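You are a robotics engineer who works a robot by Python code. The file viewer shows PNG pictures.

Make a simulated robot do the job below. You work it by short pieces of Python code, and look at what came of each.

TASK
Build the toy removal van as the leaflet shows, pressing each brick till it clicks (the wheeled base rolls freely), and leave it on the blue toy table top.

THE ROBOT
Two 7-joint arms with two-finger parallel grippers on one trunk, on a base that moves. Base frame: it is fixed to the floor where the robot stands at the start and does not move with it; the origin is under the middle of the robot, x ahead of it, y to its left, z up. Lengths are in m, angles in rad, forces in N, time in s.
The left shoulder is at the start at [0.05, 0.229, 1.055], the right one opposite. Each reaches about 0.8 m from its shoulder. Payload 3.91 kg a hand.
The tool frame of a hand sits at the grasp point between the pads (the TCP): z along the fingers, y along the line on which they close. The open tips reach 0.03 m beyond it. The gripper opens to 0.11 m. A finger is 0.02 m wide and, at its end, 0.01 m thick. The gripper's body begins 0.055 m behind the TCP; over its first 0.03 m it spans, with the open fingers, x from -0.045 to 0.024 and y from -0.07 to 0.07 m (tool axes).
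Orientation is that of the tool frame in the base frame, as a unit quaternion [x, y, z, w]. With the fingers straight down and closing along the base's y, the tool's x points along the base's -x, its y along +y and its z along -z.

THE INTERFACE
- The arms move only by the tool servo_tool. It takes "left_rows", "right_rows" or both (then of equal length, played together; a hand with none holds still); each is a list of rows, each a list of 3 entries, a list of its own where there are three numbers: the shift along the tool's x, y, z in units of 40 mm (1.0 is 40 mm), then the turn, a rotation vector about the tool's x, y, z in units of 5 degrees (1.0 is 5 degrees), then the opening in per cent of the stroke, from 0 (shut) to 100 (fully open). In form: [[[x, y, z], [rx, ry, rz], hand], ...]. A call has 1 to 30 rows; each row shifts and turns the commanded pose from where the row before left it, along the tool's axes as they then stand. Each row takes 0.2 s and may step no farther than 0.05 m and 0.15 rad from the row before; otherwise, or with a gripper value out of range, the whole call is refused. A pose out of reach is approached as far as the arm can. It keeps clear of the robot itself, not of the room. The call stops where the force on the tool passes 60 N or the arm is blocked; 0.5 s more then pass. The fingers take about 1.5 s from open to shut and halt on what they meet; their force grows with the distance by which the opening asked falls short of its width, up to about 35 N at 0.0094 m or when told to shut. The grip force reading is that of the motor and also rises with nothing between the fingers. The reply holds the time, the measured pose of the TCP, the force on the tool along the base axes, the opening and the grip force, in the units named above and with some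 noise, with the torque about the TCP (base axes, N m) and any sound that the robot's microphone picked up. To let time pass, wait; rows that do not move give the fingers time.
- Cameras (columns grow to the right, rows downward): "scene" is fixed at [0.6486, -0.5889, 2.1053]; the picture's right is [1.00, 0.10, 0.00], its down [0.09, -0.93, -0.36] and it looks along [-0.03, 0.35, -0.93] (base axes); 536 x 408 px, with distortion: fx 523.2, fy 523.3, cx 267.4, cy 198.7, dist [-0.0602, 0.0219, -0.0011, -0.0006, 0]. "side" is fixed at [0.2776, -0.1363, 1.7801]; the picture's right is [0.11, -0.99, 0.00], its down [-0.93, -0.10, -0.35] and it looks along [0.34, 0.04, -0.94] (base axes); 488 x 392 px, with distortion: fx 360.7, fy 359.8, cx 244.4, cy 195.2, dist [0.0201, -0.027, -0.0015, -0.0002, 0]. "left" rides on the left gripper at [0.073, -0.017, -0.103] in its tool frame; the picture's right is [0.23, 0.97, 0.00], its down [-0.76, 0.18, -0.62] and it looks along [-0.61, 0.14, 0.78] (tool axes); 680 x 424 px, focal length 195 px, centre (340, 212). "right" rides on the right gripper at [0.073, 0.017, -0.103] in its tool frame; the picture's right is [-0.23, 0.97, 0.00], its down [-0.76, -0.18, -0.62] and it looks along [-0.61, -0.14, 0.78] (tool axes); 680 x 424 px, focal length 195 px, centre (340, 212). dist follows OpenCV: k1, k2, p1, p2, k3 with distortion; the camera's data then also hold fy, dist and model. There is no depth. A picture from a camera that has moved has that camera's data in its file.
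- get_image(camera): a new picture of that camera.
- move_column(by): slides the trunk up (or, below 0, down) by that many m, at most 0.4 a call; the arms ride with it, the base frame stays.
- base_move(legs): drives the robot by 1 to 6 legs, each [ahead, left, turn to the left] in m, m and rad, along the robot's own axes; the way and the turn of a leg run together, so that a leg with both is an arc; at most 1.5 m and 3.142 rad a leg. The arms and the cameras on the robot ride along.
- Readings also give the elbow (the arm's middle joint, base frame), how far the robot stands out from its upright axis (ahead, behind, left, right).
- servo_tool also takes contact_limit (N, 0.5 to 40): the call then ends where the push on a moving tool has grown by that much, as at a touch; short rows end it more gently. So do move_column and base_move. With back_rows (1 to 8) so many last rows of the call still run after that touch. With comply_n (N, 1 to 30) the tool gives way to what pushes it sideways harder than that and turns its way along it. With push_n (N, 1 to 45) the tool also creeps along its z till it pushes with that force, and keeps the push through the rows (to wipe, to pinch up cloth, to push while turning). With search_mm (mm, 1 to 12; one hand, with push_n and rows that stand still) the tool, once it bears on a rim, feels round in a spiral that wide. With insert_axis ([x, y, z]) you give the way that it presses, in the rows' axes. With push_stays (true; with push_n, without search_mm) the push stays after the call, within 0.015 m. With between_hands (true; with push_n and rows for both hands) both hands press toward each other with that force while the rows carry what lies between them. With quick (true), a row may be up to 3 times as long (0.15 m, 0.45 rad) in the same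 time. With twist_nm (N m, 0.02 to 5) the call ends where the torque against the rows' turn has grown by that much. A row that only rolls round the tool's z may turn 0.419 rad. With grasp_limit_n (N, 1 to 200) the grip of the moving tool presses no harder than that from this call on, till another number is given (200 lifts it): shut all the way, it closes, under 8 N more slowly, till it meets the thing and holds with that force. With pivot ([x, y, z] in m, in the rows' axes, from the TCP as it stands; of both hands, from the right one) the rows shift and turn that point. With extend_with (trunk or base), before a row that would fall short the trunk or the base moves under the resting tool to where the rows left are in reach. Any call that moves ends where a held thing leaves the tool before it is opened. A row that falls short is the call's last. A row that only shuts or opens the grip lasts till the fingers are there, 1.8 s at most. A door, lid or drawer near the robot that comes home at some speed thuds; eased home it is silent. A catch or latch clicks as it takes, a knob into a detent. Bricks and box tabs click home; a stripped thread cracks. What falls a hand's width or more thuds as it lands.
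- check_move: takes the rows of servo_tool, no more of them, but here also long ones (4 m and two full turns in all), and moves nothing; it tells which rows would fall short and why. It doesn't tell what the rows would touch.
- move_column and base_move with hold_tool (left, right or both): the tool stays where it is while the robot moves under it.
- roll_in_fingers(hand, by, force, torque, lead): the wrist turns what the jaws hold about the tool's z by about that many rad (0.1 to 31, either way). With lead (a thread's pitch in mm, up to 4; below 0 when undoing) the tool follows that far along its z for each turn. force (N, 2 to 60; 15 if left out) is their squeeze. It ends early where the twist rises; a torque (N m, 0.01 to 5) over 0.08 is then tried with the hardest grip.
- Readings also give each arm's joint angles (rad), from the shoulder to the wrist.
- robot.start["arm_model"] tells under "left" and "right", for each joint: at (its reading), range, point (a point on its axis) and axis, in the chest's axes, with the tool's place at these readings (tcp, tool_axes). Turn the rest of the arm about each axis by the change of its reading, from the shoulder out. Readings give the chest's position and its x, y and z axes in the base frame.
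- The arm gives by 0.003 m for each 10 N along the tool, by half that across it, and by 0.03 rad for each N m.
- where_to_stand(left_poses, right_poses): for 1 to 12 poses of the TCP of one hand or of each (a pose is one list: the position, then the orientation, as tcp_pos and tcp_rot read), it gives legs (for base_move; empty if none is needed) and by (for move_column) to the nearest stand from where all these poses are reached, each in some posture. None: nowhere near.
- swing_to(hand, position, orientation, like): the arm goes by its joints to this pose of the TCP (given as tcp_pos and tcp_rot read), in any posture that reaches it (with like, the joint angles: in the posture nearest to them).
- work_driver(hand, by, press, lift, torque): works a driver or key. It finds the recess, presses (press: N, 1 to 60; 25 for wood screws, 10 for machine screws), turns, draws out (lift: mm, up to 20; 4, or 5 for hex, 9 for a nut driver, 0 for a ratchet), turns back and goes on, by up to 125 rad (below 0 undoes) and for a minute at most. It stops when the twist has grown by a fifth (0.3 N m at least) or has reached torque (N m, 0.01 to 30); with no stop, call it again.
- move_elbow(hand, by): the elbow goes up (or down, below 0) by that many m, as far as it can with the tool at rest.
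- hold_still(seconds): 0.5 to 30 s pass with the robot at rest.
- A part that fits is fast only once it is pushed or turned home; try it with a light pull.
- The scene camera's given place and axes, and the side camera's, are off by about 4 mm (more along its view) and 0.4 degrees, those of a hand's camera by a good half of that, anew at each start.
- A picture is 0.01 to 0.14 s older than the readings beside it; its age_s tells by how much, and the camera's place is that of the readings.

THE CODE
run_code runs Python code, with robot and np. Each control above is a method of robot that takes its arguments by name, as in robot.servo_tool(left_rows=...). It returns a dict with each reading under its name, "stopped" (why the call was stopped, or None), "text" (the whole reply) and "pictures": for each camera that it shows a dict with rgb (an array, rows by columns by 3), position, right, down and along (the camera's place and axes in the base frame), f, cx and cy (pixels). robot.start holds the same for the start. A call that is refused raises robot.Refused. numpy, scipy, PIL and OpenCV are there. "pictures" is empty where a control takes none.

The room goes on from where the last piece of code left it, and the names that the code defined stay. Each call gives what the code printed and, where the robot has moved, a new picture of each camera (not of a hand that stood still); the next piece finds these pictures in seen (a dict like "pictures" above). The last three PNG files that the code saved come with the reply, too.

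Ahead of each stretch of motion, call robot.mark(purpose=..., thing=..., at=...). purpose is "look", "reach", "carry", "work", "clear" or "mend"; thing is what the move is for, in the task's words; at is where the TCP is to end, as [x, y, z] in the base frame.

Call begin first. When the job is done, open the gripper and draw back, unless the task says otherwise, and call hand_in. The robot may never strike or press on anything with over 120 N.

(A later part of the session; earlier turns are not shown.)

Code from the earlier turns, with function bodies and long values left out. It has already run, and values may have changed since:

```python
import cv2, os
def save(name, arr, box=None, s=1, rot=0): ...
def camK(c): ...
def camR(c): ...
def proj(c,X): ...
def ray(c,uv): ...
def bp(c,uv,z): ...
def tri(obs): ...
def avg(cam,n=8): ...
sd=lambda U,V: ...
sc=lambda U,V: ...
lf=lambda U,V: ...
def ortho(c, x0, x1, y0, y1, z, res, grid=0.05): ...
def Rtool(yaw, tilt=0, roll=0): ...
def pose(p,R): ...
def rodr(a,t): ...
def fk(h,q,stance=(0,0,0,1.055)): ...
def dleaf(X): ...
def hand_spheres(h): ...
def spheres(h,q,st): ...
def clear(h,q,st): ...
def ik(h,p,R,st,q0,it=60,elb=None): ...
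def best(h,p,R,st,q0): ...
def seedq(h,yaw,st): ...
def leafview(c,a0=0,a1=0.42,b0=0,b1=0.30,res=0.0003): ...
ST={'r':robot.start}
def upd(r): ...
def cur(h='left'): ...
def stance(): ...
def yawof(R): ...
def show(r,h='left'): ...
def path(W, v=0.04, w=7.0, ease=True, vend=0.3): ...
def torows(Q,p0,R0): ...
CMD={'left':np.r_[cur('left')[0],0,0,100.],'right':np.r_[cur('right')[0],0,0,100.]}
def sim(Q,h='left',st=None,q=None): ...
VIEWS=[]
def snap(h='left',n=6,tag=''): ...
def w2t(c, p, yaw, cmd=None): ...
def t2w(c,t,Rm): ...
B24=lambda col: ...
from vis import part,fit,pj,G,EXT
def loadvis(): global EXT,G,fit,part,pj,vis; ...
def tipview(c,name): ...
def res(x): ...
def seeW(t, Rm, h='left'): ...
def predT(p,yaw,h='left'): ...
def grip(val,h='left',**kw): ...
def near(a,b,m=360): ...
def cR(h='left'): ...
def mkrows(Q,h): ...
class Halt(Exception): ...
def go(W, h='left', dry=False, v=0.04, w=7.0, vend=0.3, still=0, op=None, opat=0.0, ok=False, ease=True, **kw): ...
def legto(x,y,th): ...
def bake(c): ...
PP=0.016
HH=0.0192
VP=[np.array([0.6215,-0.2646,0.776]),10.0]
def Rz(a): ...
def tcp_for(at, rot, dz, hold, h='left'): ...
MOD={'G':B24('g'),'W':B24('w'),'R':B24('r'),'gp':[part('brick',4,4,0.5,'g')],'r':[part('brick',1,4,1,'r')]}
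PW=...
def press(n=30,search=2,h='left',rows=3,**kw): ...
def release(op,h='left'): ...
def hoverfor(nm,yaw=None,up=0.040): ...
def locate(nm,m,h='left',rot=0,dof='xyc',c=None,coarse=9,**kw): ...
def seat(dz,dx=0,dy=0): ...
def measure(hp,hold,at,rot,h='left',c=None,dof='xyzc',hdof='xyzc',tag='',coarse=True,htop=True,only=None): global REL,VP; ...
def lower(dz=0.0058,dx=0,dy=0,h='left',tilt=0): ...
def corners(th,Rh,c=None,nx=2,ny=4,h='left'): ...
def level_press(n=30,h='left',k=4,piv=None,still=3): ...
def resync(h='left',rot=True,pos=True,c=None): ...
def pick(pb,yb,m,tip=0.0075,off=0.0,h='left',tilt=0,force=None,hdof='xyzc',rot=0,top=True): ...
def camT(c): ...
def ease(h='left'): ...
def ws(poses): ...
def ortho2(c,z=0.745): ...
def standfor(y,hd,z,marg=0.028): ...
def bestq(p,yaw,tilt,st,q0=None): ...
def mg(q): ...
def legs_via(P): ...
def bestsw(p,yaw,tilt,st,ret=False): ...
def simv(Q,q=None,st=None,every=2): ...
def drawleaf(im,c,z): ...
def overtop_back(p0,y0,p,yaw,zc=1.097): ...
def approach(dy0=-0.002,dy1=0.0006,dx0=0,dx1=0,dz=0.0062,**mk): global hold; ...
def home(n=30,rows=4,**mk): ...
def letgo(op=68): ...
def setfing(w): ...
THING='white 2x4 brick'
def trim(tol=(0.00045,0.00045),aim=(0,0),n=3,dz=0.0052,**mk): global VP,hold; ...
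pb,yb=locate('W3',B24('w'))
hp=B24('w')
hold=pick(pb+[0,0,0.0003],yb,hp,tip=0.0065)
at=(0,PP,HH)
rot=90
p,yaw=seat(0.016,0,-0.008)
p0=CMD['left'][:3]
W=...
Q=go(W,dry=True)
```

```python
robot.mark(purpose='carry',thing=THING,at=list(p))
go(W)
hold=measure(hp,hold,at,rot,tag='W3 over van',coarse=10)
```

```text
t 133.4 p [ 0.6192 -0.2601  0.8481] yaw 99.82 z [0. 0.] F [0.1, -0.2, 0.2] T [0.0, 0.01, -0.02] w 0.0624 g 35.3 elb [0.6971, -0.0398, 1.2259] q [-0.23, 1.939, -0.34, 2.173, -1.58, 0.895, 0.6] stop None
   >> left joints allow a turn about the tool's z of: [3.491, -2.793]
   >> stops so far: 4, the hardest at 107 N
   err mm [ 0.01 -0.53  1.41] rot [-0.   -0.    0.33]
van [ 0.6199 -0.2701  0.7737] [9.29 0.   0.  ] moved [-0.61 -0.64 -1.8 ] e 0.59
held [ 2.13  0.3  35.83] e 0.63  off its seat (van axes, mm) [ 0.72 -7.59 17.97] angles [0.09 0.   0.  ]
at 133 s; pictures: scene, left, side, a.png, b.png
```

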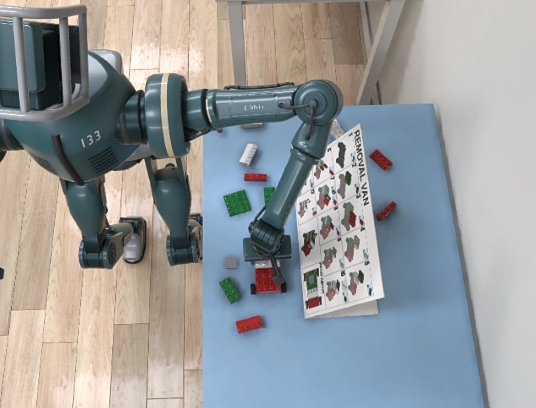

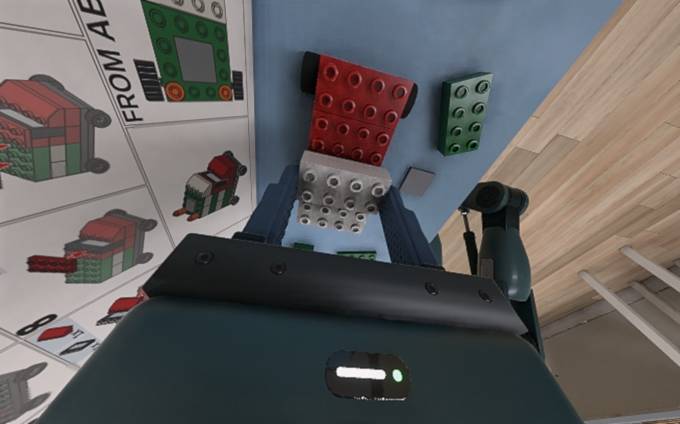

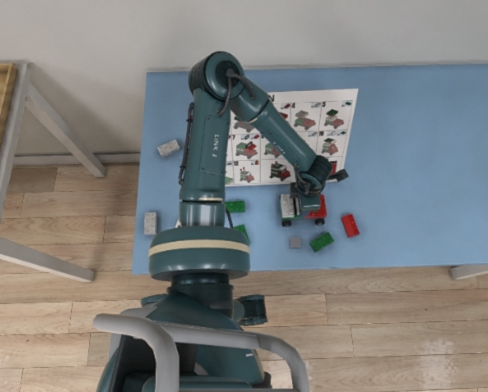

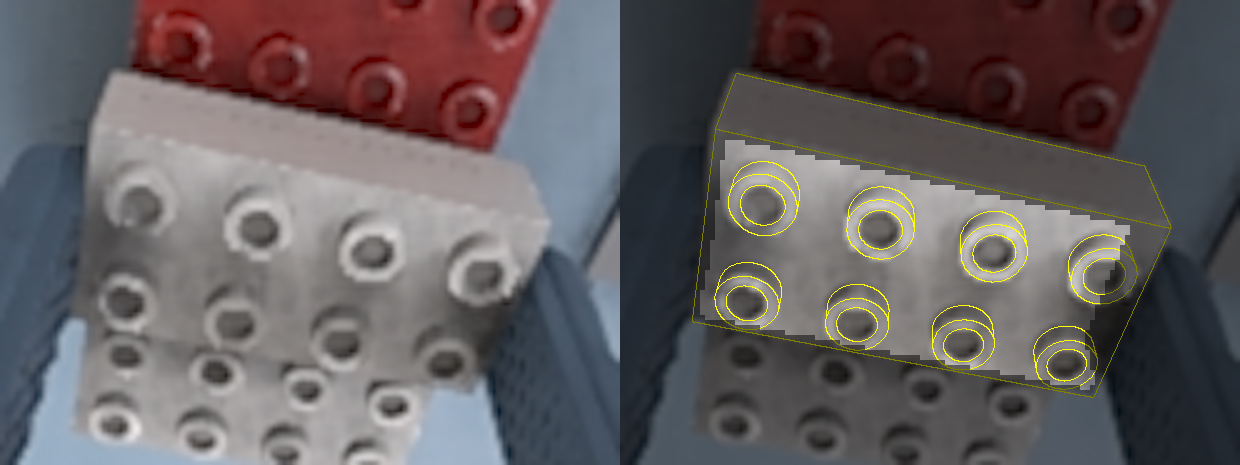

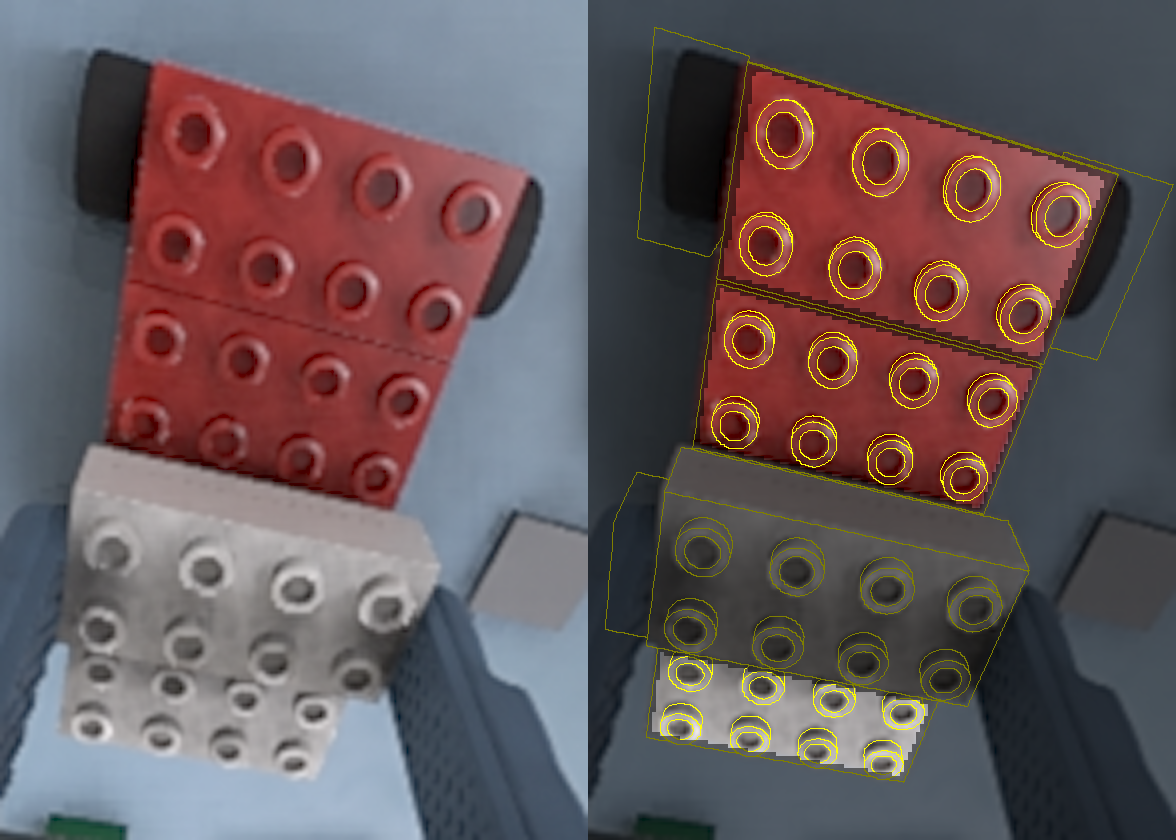

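```python
approach(dy1=0.0008,dz=0.0058)
ok=False
if trim(aim=(0,0.0002),tol=(0.0005,0.00055)): ok=home()
```

```text
t 134.9 p [ 0.6167 -0.252   0.836 ] yaw 99.66 z [ 0.0031 -0.0026] F [1.2, -0.5, -0.2] T [0.0, -0.03, 0.04] w 0.0624 g 34.7 elb [0.7016, -0.0379, 1.2194] q [-0.248, 1.922, -0.365, 2.183, -1.634, 0.871, 0.63] stop None
   >> left joints allow a turn about the tool's z of: [3.491, -2.269]
   >> stops so far: 4, the hardest at 107 N
   err mm [-0.43 -0.59  1.48] rot [-0.15 -0.17  0.26]
van [ 0.6199 -0.2691  0.7737] [9.24 0.   0.  ] moved [0.05 1.02 0.04] e 0.59
held [ 2.14  0.28 35.81] e 0.62  off its seat (van axes, mm) [-0.22 -0.21  5.78] angles [0.04 0.   0.  ]
t 136.1 p [ 0.6174 -0.2556  0.8299] yaw 99.66 z [ 0.0107 -0.009 ] F [3.5, 0.0, 24.8] T [0.01, 0.07, 0.08] w 0.0624 g 34.4 elb [0.7034, -0.0367, 1.2047] q [-0.281, 1.89, -0.332, 2.166, -1.667, 0.881, 0.641] stop None
   >> left joints allow a turn about the tool's z of: [3.665, -2.269]
   >> stops so far: 4, the hardest at 107 N
   moved mm [ 0.7 -3.6 -6.1] [1.81, 0.2, 16.52]
van [ 0.6206 -0.2732  0.7735] [9.29 0.   0.  ] moved [ 0.7  -4.05 -0.22] e 0.58
held [ 2.13  0.27 35.8 ] e 0.62  off its seat (van axes, mm) [-0.12  0.23 -0.09] angles [-0.02  0.    0.  ]
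no click
at 136 s; pictures: scene, left, side, a.png, b.png
```

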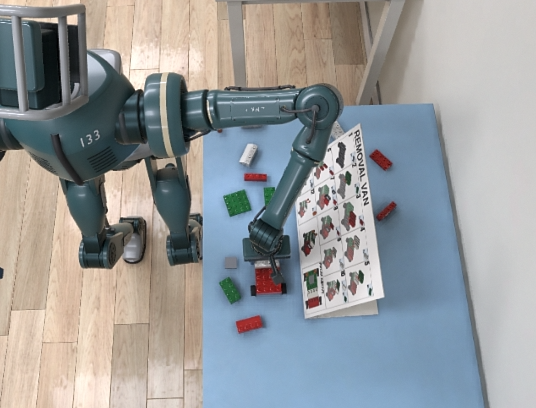

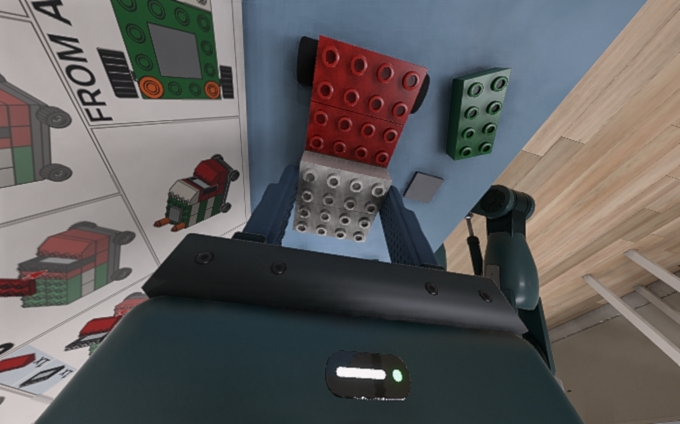

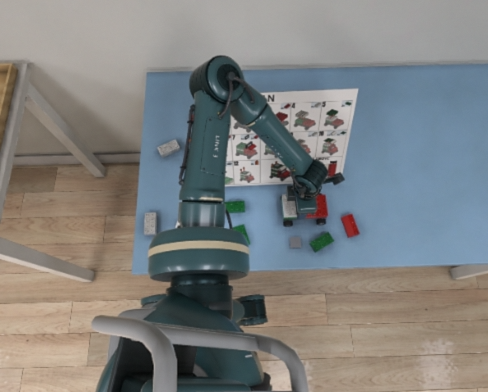

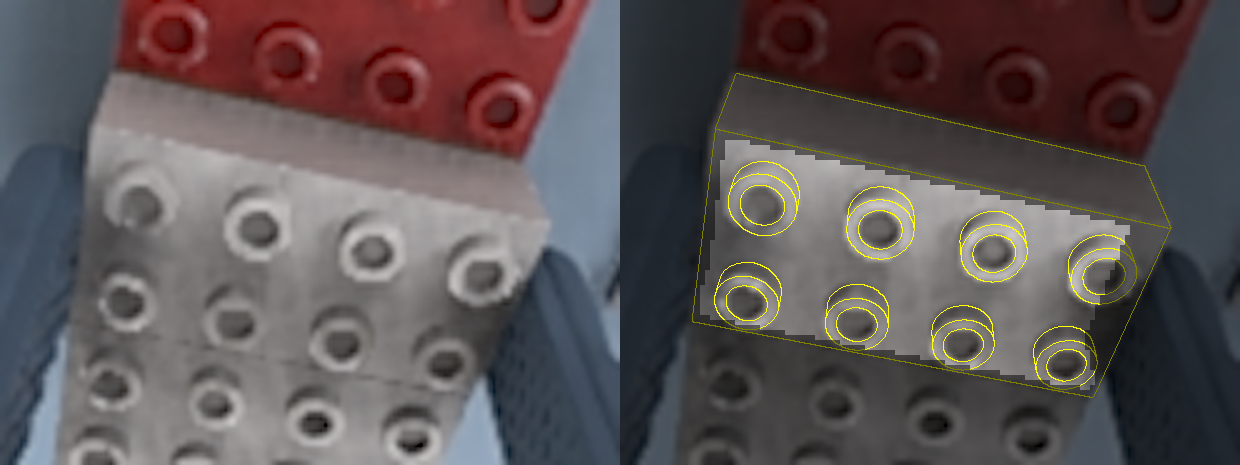

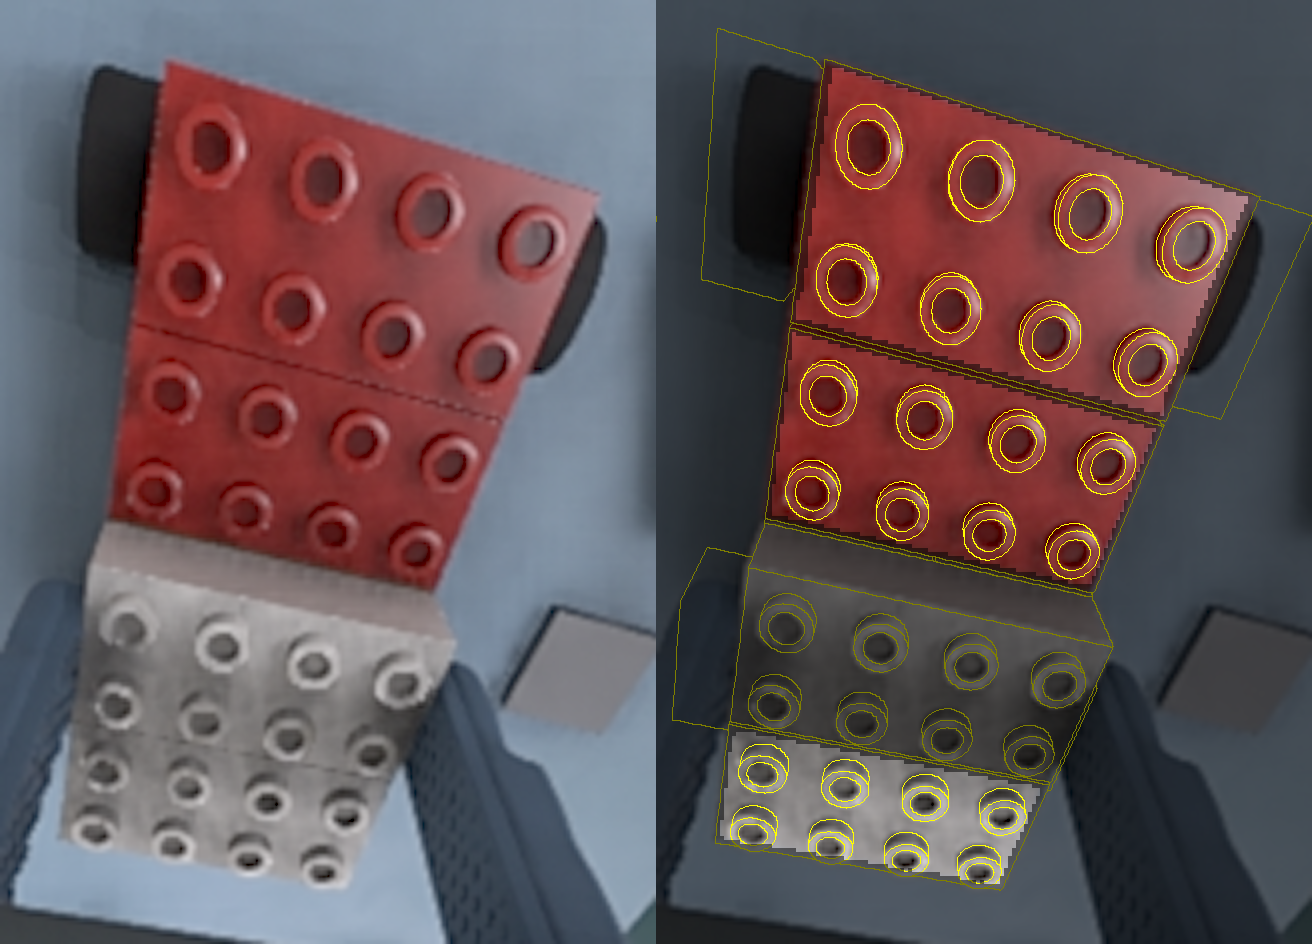

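```python
robot.mark(purpose='work',thing=THING,at=list(cur()[0]))
r=press(40,0,rows=4); print('click' in r['text'])
```

```text
t 137.0 p [ 0.6177 -0.2561  0.8288] yaw 99.41 z [ 0.014  -0.0145] F [3.8, 0.2, 39.6] T [0.05, -0.01, 0.05] w 0.0624 g 35.3 elb [0.7021, -0.0351, 1.2056] q [-0.293, 1.881, -0.319, 2.162, -1.681, 0.887, 0.646] stop None
   >> left joints allow a turn about the tool's z of: [3.665, -2.269]
   >> heard: click
   >> stops so far: 4, the hardest at 107 N
   moved mm [ 0.3 -0.5 -1.1] [4.02, 0.2, 35.24]
True
at 137 s; pictures: scene, side
```

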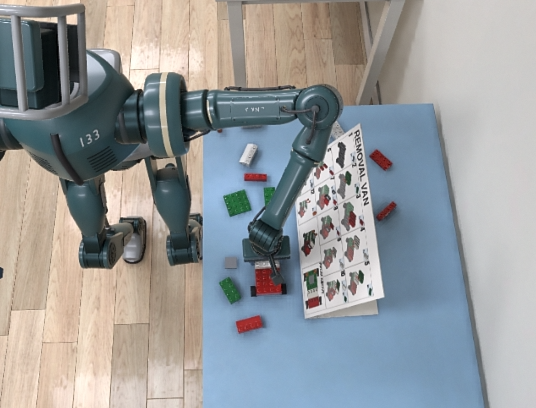

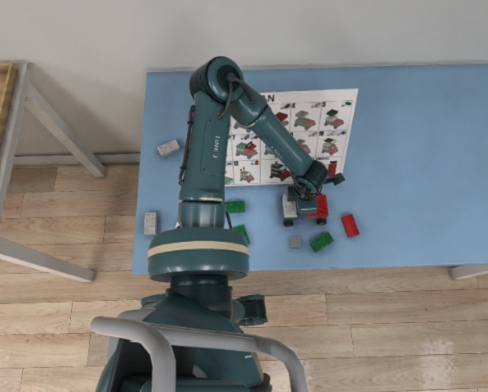

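```python
def ease(h='left'):
    robot.mark(purpose='clear',thing=THING,at=list(cur(h)[0]))
    return press(1,0,h,rows=2 if abs(ST['r'][h+'_wrist_force'][2])<30 else 3)
def home(n=36,rows=5,**mk):
    robot.mark(purpose='work',thing=THING,at=list(cur()[0]-[0,0,REL[2]]))
    r=press(n,0,rows=rows); ck='click' in r['text']
    measure(hp,hold,at,rot,tag=THING+' pressed',coarse=5,**mk)
    print('CLICK' if ck else 'no click'); return ck
letgo(68)
measure(None,None,at,rot,tag='after W3')
PW['G2']=(0.609,-0.069,10.0)
p,yaw=hoverfor('G2'); p0=CMD['left'][:3]
W=[(*(p0+[0,0,0.035]),CMD['left'][3]),(0.618,-0.17,0.87,60),(p[0]+0.002,p[1]-0.01,p[2]+0.025,14),(*p,yaw)]
Q=go(W,dry=True,v=0.03); simv(np.vstack([Q,Q[-1]-[0,0,0.034,0,0,0]]))
```

```text
t 137.8 p [ 0.6176 -0.2528  0.8293] yaw 99.66 z [ 0.0079 -0.0093] F [-0.1, 0.3, 2.0] T [-0.15, -0.13, -0.01] w 0.0624 g 35.1 elb [0.7027, -0.0383, 1.2131] q [-0.265, 1.901, -0.356, 2.178, -1.672, 0.871, 0.648] stop None
   >> left joints allow a turn about the tool's z of: [3.491, -2.269]
   >> stops so far: 4, the hardest at 107 N
   moved mm [-0.1  3.3  0.5] [0.42, 0.12, 12.52]
t 138.4 p [ 0.6166 -0.2517  0.8292] yaw 99.41 z [ 0.0015 -0.0013] F [0.3, 1.1, -0.3] T [-0.02, 0.02, -0.01] w 0.0744 g 0.1 elb [0.7027, -0.0365, 1.2114] q [-0.269, 1.895, -0.353, 2.169, -1.655, 0.876, 0.63] stop None
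   >> left joints allow a turn about the tool's z of: [3.491, -2.269]
   >> stops so far: 4, the hardest at 107 N
van [ 0.6193 -0.2701  0.7757] [9.4 0.  0. ] moved [-1.38  3.05  2.21] e 0.60
16 rows; model (np.float64(0.061), 0, np.float64(0.0), array([ 0.18,  2.16, -1.41,  2.46, -2.27,  0.41, -0.72]))
every row is in reach
0 [ 0.617 -0.252  0.829 99.399] q [-0.27  1.9  -0.35  2.17 -1.66  0.88  0.63] elb [ 0.702 -0.038  1.212] cl 0.061 e 0.0000
2 [ 0.617 -0.249  0.866 97.91 ] q [-0.13  2.02 -0.44  2.22 -1.52  0.86  0.55] elb [ 0.689 -0.031  1.25 ] cl 0.079 e 0.0000
4 [ 0.617 -0.22   0.869 84.159] q [-0.02  2.1  -0.61  2.29 -1.52  0.77  0.28] elb [ 0.677 -0.017  1.273] cl 0.077 e 0.0000
6 [ 0.618 -0.191  0.87  70.409] q [ 0.05  2.17 -0.76  2.36 -1.53  0.69  0.01] elb [ 0.665 -0.006  1.291] cl 0.077 e 0.0000
8 [ 0.618 -0.163  0.87  56.658] q [ 0.1   2.24 -0.9   2.41 -1.57  0.6  -0.26] elb [0.653 0.004 1.307] cl 0.078 e 0.0000
10 [ 0.617 -0.137  0.866 42.908] q [ 0.12  2.28 -1.02  2.45 -1.63  0.52 -0.5 ] elb [0.644 0.009 1.318] cl 0.080 e 0.0000
12 [ 0.615 -0.111  0.857 29.157] q [ 0.11  2.3  -1.14  2.48 -1.77  0.43 -0.68] elb [0.641 0.009 1.322] cl 0.082 e 0.0000
14 [ 0.611 -0.083  0.84  15.582] q [ 0.11  2.27 -1.28  2.49 -2.04  0.37 -0.76] elb [0.647 0.012 1.313] cl 0.081 e 0.0000
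16 [ 0.609 -0.069  0.812 10.   ] q [ 0.18  2.16 -1.41  2.46 -2.27  0.41 -0.72] elb [0.665 0.025 1.281] cl 0.071 e 0.0000
17 [ 0.609 -0.069  0.778 10.   ] q [ 0.25  2.02 -1.49  2.39 -2.39  0.47 -0.64] elb [0.684 0.03  1.241] cl 0.059 e 0.0000
at 138 s; pictures: scene, left, side, b.png
```

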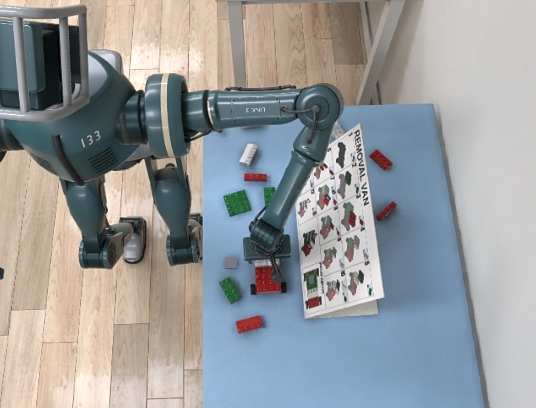

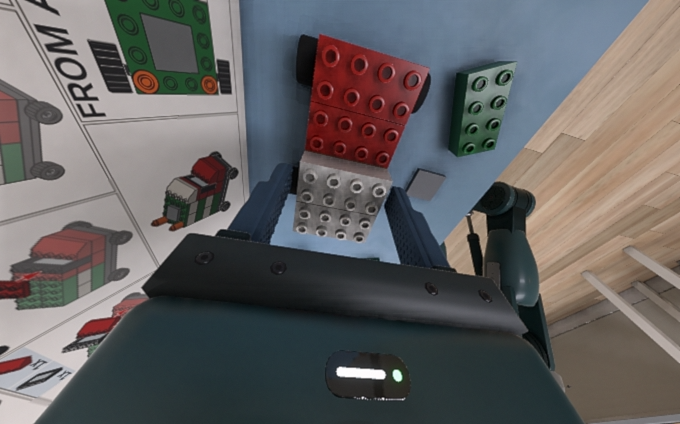

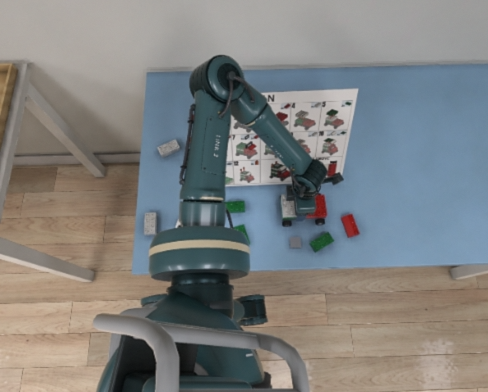

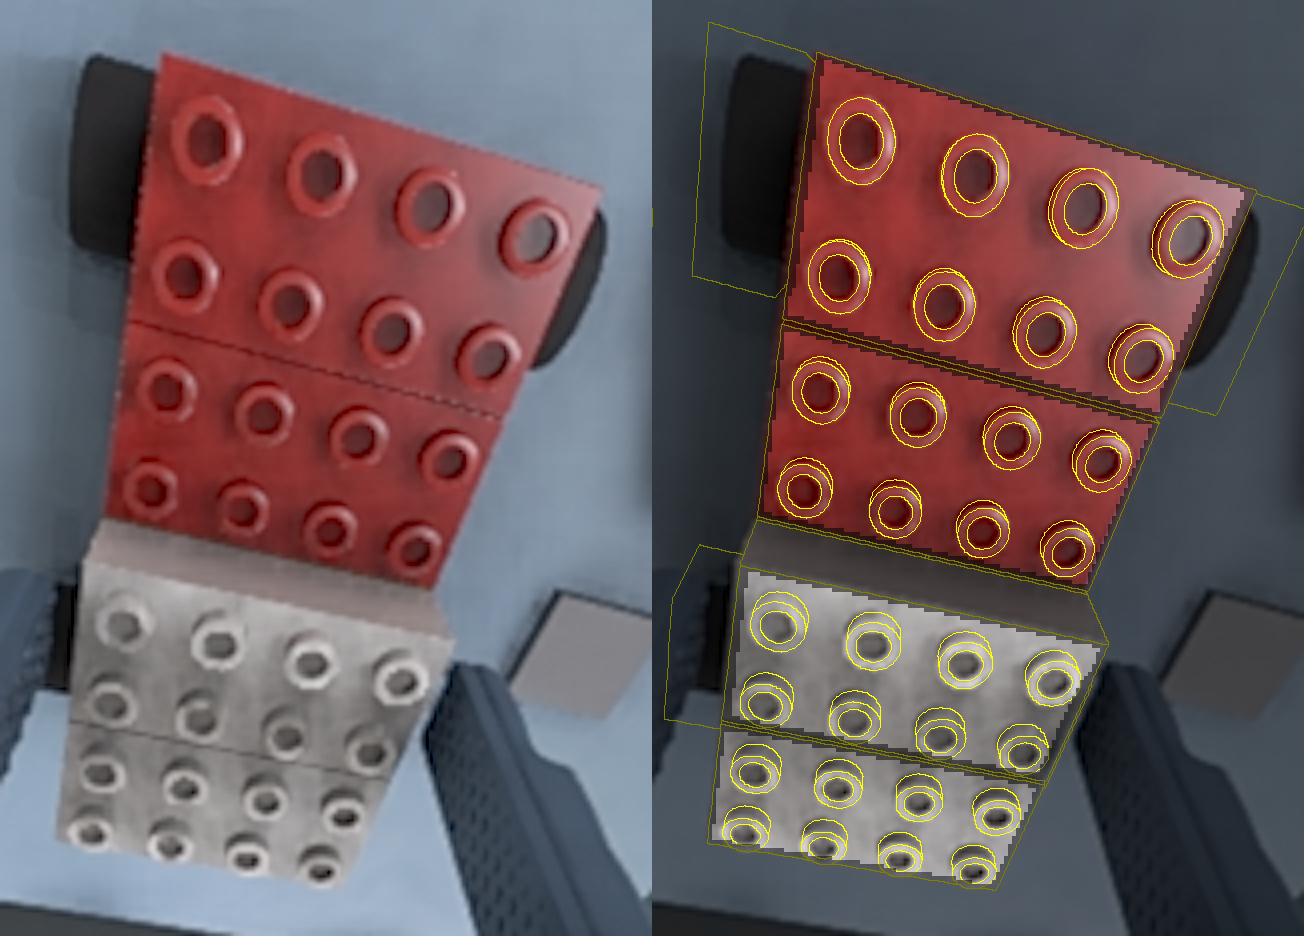

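```python
THING='green 2x4 brick'
W=[(*(p0+[0,0,0.035]),CMD['left'][3]),(0.622,-0.17,0.868,60),(p[0]+0.005,p[1]-0.012,p[2]+0.012,14),(*p,yaw)]
robot.mark(purpose='reach',thing=THING,at=list(p))
go(W,v=0.03,w=8)
pb,yb=locate('G2',B24('g'))
```

```text
t 141.6 p [ 0.6114 -0.0684  0.808 ] yaw 10.21 z [-0.0045  0.0056] F [-0.3, 0.0, 0.5] T [0.01, -0.01, 0.01] w 0.0744 g 0.1 elb [0.6673, 0.0205, 1.2792] q [0.145, 2.154, -1.386, 2.438, -2.257, 0.394, -0.714] stop None
   >> left joints allow a turn about the tool's z of: [2.967, -4.538]
   >> stops so far: 4, the hardest at 107 N
   err mm [ 2.4  0.6 -3.5] rot [0.32 0.26 0.21]
G2 at [ 0.6061 -0.0677  0.746 ] yaw 9.99 e 0.39 free z [ 0.606  -0.0678  0.7462] gap 0.49
at 142 s; pictures: scene, left, side, a.png
```

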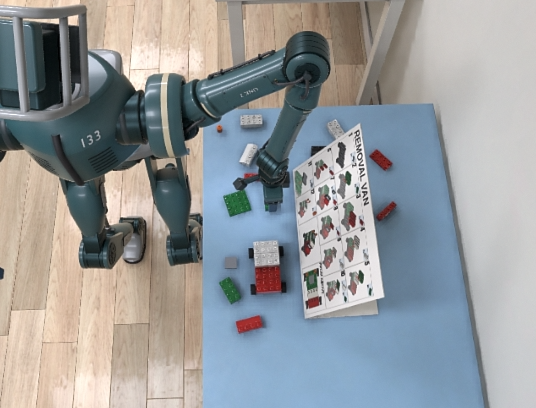

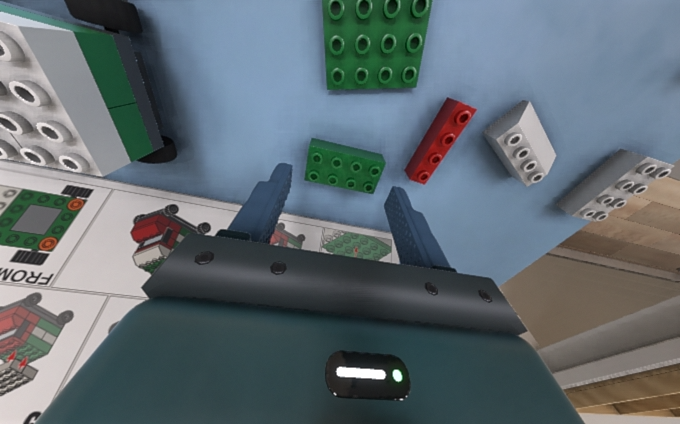

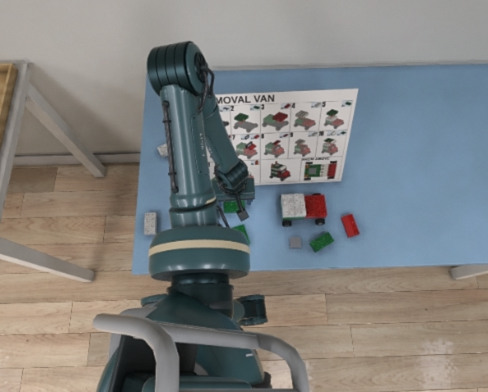

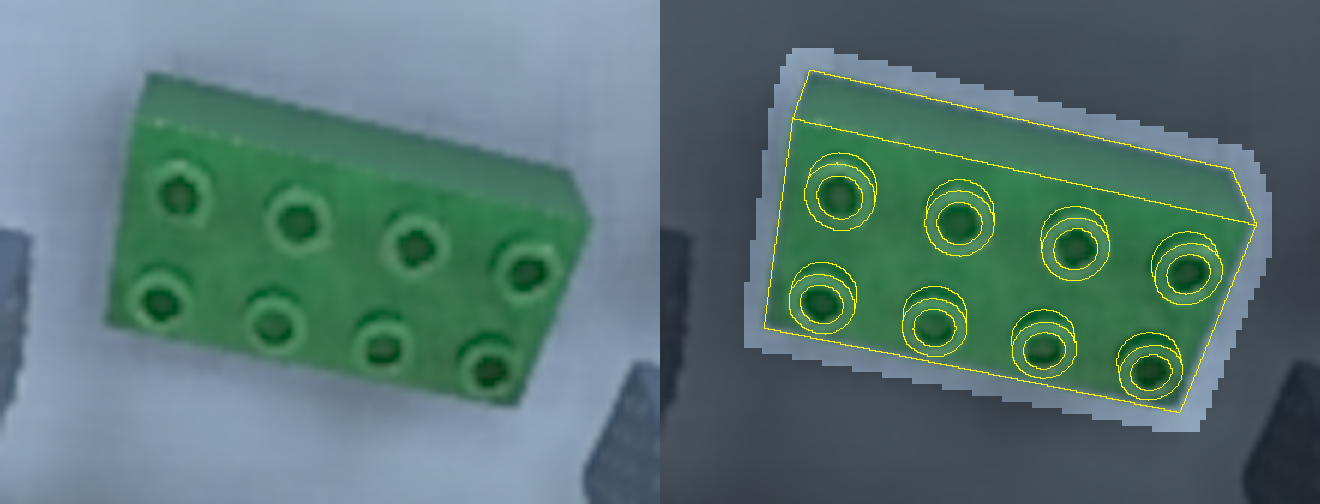

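```python
c=VIEWS[-1]
MOD['ws']=[part('slope',2,4,1,'w')]
PW['ws']=(0.535,0.055,180-16)
for nm,m in (('r1',MOD['r']),('ws',MOD['ws'])):
    p_,a_=locate(nm,m,c=c); PW[nm]=(p_[0]+0.0024,p_[1]+0.0006,a_); os.replace('a.png','m_%s.png'%nm)
hp=B24('g'); hold=pick(pb,yb,hp,tip=0.006)
at=(PP,2*PP,2*HH); rot=0
p,yaw=seat(0.015); p0=CMD['left'][:3]
W=[(p0[0]+0.004,p0[1]-0.004,p0[2]+0.035,CMD['left'][3]),(0.625,-0.135,p[2]+0.008,10),(p[0],p[1]+0.012,p[2]+0.012,yaw),(*p,yaw)]
Q=go(W,dry=True,v=0.03)
robot.mark(purpose='carry',thing=THING,at=list(p))
go(W,v=0.03)
hold=measure(hp,hold,at,rot,tag='G2 over van',coarse=9)
```

```text
r1 at [ 0.5584 -0.0074  0.746 ] yaw 94.60 e 0.45 free z [ 0.5584 -0.0073  0.7458] gap 0.42
ws at [0.5304 0.0623 0.746 ] yaw 162.31 e 0.53 free z [0.5305 0.0626 0.7457] gap -0.30
t 143.5 p [ 0.6063 -0.0686  0.7803] yaw 10.33 z [-0.0043  0.0036] F [0.4, -0.3, 0.4] T [-0.04, -0.03, 0.0] w 0.0744 g 0.1 elb [0.6843, 0.0264, 1.2461] q [0.211, 2.03, -1.463, 2.395, -2.381, 0.466, -0.627] stop None
   >> left joints allow a turn about the tool's z of: [2.967, -4.538]
   >> stops so far: 4, the hardest at 107 N
   err mm [ 0.21 -0.86 -0.16] rot [0.21 0.25 0.33]
t 144.5 p [ 0.6064 -0.0686  0.7802] yaw 10.33 z [-0.0024  0.0038] F [-0.6, 0.6, -0.1] T [0.02, 0.02, 0.01] w 0.0624 g 34.1 elb [0.6843, 0.0264, 1.2461] q [0.213, 2.03, -1.463, 2.395, -2.382, 0.466, -0.627] stop None
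   >> left joints allow a turn about the tool's z of: [2.967, -4.538]
   >> stops so far: 4, the hardest at 107 N
held [-2.27  0.18 37.04] [9.98 0.   0.  ] e 0.47
10 rows; model (np.float64(0.062), 0, np.float64(0.0), array([-0.36,  2.36, -0.49,  2.22, -1.22,  0.46, -1.19]))
every row is in reach
t 147.0 p [ 0.63   -0.238   0.8642] yaw 9.64 z [-0.0023  0.0038] F [-0.7, -0.5, 0.2] T [0.0, -0.02, 0.01] w 0.0624 g 34.7 elb [0.6645, -0.0688, 1.2986] q [-0.255, 2.218, -0.487, 2.208, -1.353, 0.616, -1.115] stop None
   >> left joints allow a turn about the tool's z of: [1.92, -4.538]
   >> stops so far: 4, the hardest at 107 N
   err mm [ 2.39 -1.53 -1.97] rot [0.22 0.13 0.22]
van [ 0.6176 -0.2697  0.7769] [9.47 0.   0.  ] moved [-1.66  0.42  1.17] e 0.53
held [-2.2   0.08 36.75] e 0.50  off its seat (van axes, mm) [ 1.53 -0.8  14.12] angles [-0.09  0.    0.  ]
at 147 s; pictures: scene, left, side, m_ws.png, a.png, b.png
```

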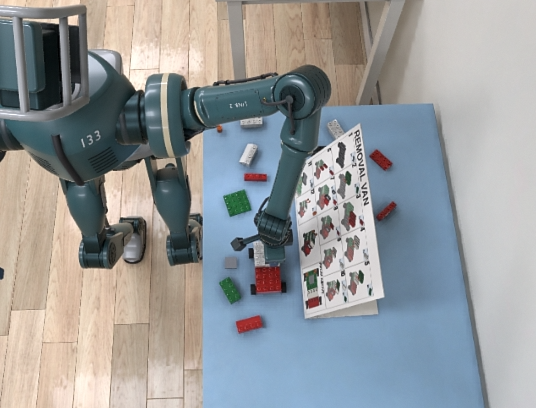

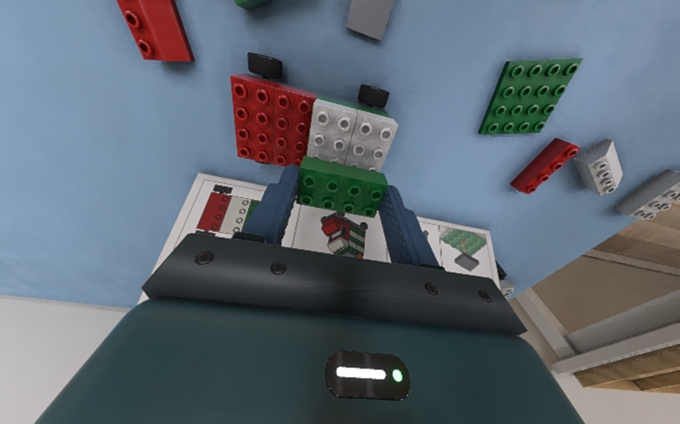

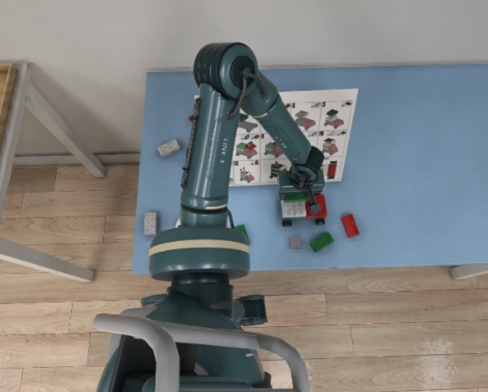

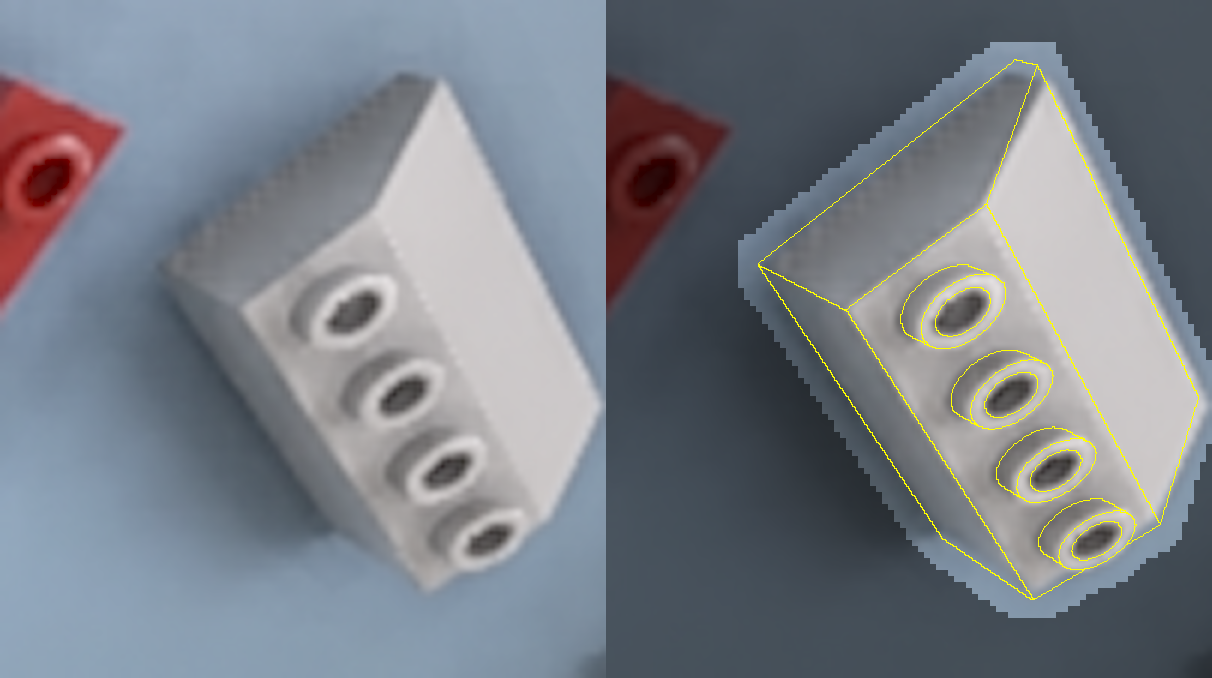

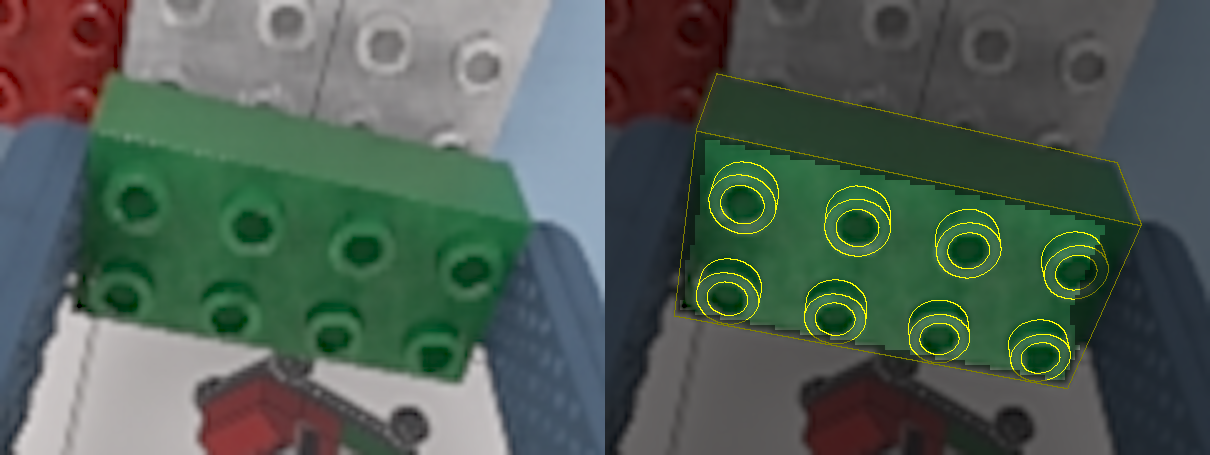

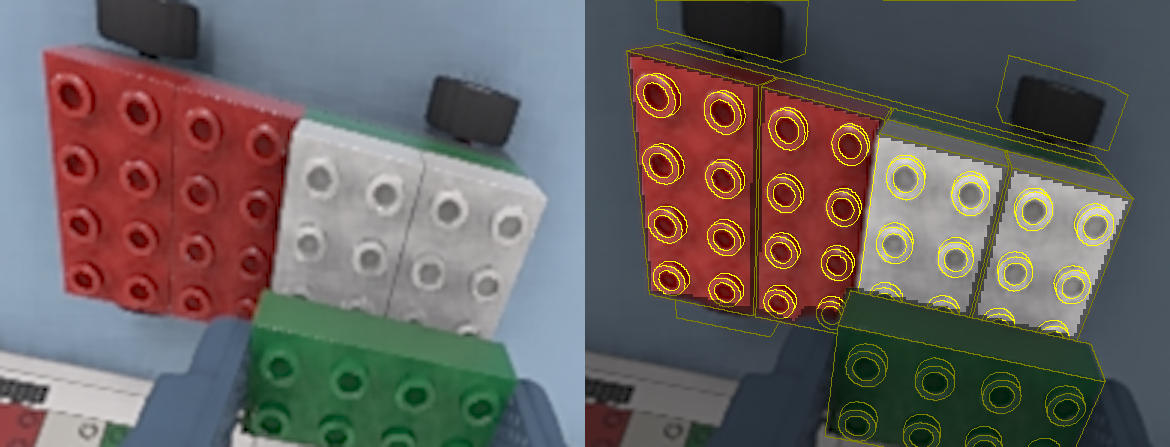

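```python
import inspect
approach(0,0,dz=0.0056)
if trim(tol=(.0004,.0004)): ok=home()
```

```text
t 147.9 p [ 0.627  -0.2371  0.856 ] yaw 9.52 z [-0.0022  0.0018] F [-0.6, 0.6, -0.1] T [-0.04, -0.02, 0.02] w 0.0624 g 34.7 elb [0.6651, -0.072, 1.2927] q [-0.297, 2.211, -0.469, 2.211, -1.396, 0.595, -1.07] stop None
   >> left joints allow a turn about the tool's z of: [1.92, -4.538]
   >> stops so far: 4, the hardest at 107 N
   err mm [ 1.03 -1.17 -1.65] rot [0.1  0.12 0.01]
van [ 0.62   -0.2696  0.7767] [9.59 0.   0.  ] moved [ 2.4   0.1  -0.23] e 0.55
held [-2.19  0.08 36.73] e 0.51  off its seat (van axes, mm) [-2.32  0.27  5.84] angles [-0.12  0.    0.  ]
t 148.6 p [ 0.6282 -0.2361  0.8543] yaw 9.64 z [-0.0022  0.0018] F [-0.4, -0.8, 0.0] T [0.02, 0.0, 0.01] w 0.0624 g 34.8 elb [0.6656, -0.0659, 1.2897] q [-0.291, 2.206, -0.482, 2.206, -1.395, 0.593, -1.082] stop None
   >> left joints allow a turn about the tool's z of: [1.92, -4.538]
   >> stops so far: 4, the hardest at 107 N
   err mm [-0.11 -0.28 -2.71] rot [0.1  0.12 0.13]
van [ 0.6194 -0.2709  0.7771] [9.54 0.   0.  ] moved [-0.61 -1.29  0.39] e 0.53
held [-2.17  0.07 36.72] e 0.50  off its seat (van axes, mm) [0.77 1.17 4.83] angles [-0.08  0.    0.  ]
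t 149.0 p [ 0.6293 -0.2361  0.8552] yaw 9.64 z [-0.0022  0.0018] F [-0.3, -0.6, -0.7] T [-0.02, 0.01, 0.0] w 0.0624 g 34.4 elb [0.6649, -0.0701, 1.2934] q [-0.288, 2.208, -0.482, 2.206, -1.393, 0.595, -1.086] stop None
   >> left joints allow a turn about the tool's z of: [1.92, -4.538]
   >> stops so far: 4, the hardest at 107 N
   err mm [ 1.25  0.36 -1.98] rot [0.1  0.12 0.13]
van [ 0.6191 -0.2714  0.7764] [9.54 0.   0.  ] moved [-0.61 -1.13 -0.5 ] e 0.52
held [-2.18  0.07 36.72] e 0.50  off its seat (van axes, mm) [0.8  1.01 5.69] angles [-0.08  0.    0.  ]
t 149.4 p [ 0.6279 -0.2364  0.8552] yaw 9.52 z [-0.0022  0.0018] F [-0.7, -0.1, -0.4] T [0.0, -0.02, -0.02] w 0.0624 g 34.5 elb [0.6649, -0.0701, 1.2934] q [-0.29, 2.208, -0.48, 2.21, -1.395, 0.595, -1.079] stop None
   >> left joints allow a turn about the tool's z of: [1.92, -4.538]
   >> stops so far: 4, the hardest at 107 N
   err mm [ 0.06  0.43 -1.83] rot [0.1  0.12 0.01]
van [ 0.62   -0.2717  0.7761] [9.6 0.  0. ] moved [ 0.45 -1.13 -0.56] e 0.53
held [-2.19  0.08 36.74] e 0.50  off its seat (van axes, mm) [-0.22  1.18  5.74] angles [-0.14  0.    0.  ]
at 149 s; pictures: scene, left, side, a.png, b.png
```

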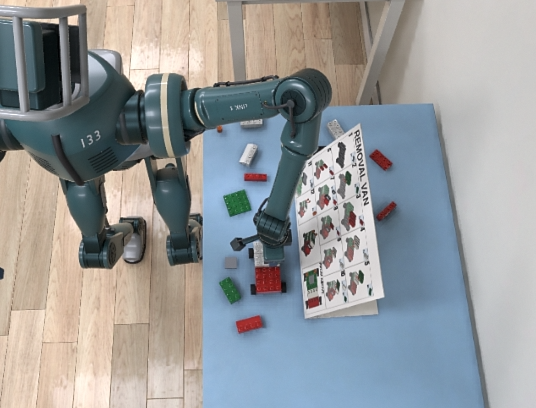

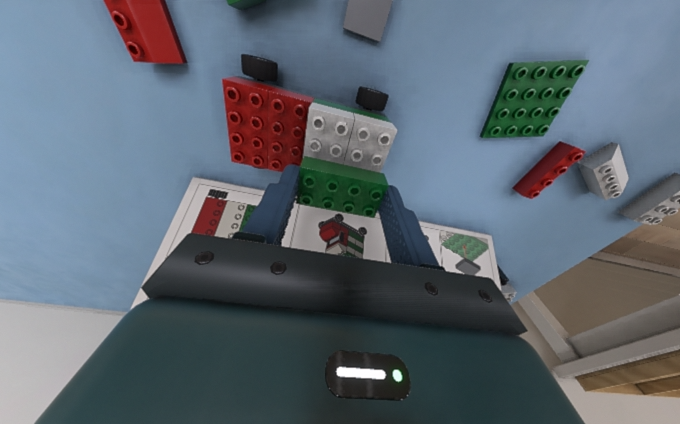

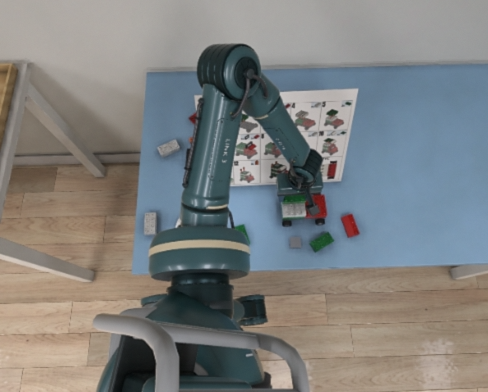

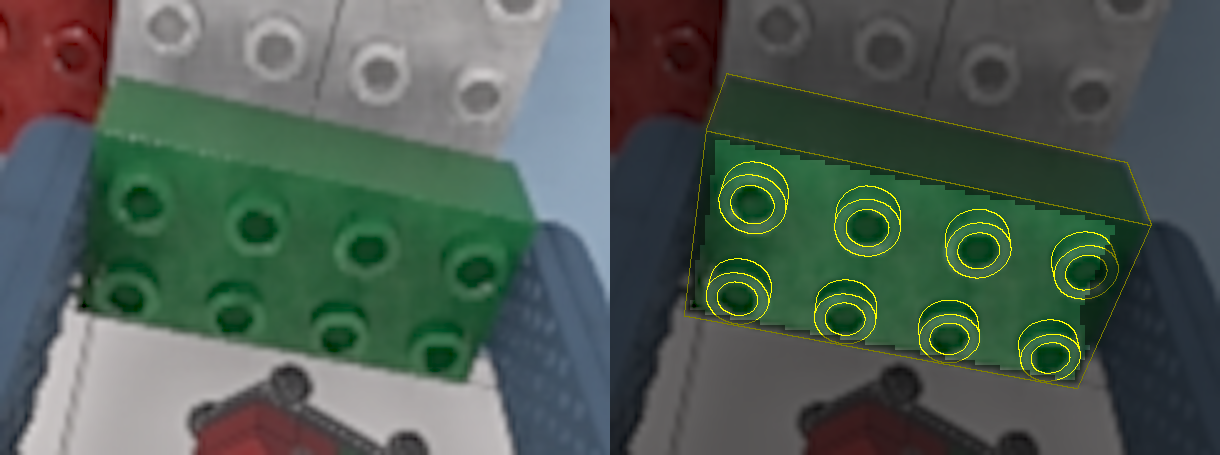

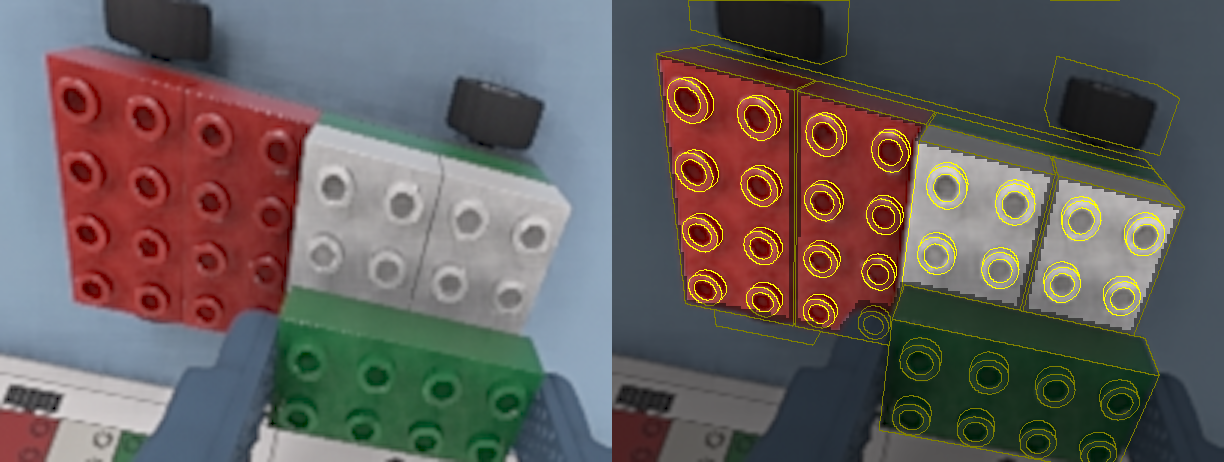

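```python
if trim(tol=(.0004,.0004),n=1,dz=0.0056): ok=home()
```

```text
t 149.9 p [ 0.628  -0.2389  0.8574] yaw 9.52 z [-0.0023  0.0038] F [-0.4, 0.2, -0.5] T [-0.01, -0.01, -0.03] w 0.0624 g 34.8 elb [0.6663, -0.0698, 1.2912] q [-0.291, 2.208, -0.471, 2.204, -1.389, 0.602, -1.082] stop None
   >> left joints allow a turn about the tool's z of: [1.92, -4.538]
   >> stops so far: 4, the hardest at 107 N
   err mm [-0.25 -0.94  0.52] rot [0.22 0.13 0.01]
van [ 0.6201 -0.271   0.7752] [9.59 0.   0.  ] moved [ 0.19  0.77 -0.95] e 0.55
held [-2.18  0.07 36.72] e 0.50  off its seat (van axes, mm) [-0.33 -0.73  6.57] angles [-0.12  0.    0.  ]
at 150 s; pictures: scene, side, a.png, b.png
```

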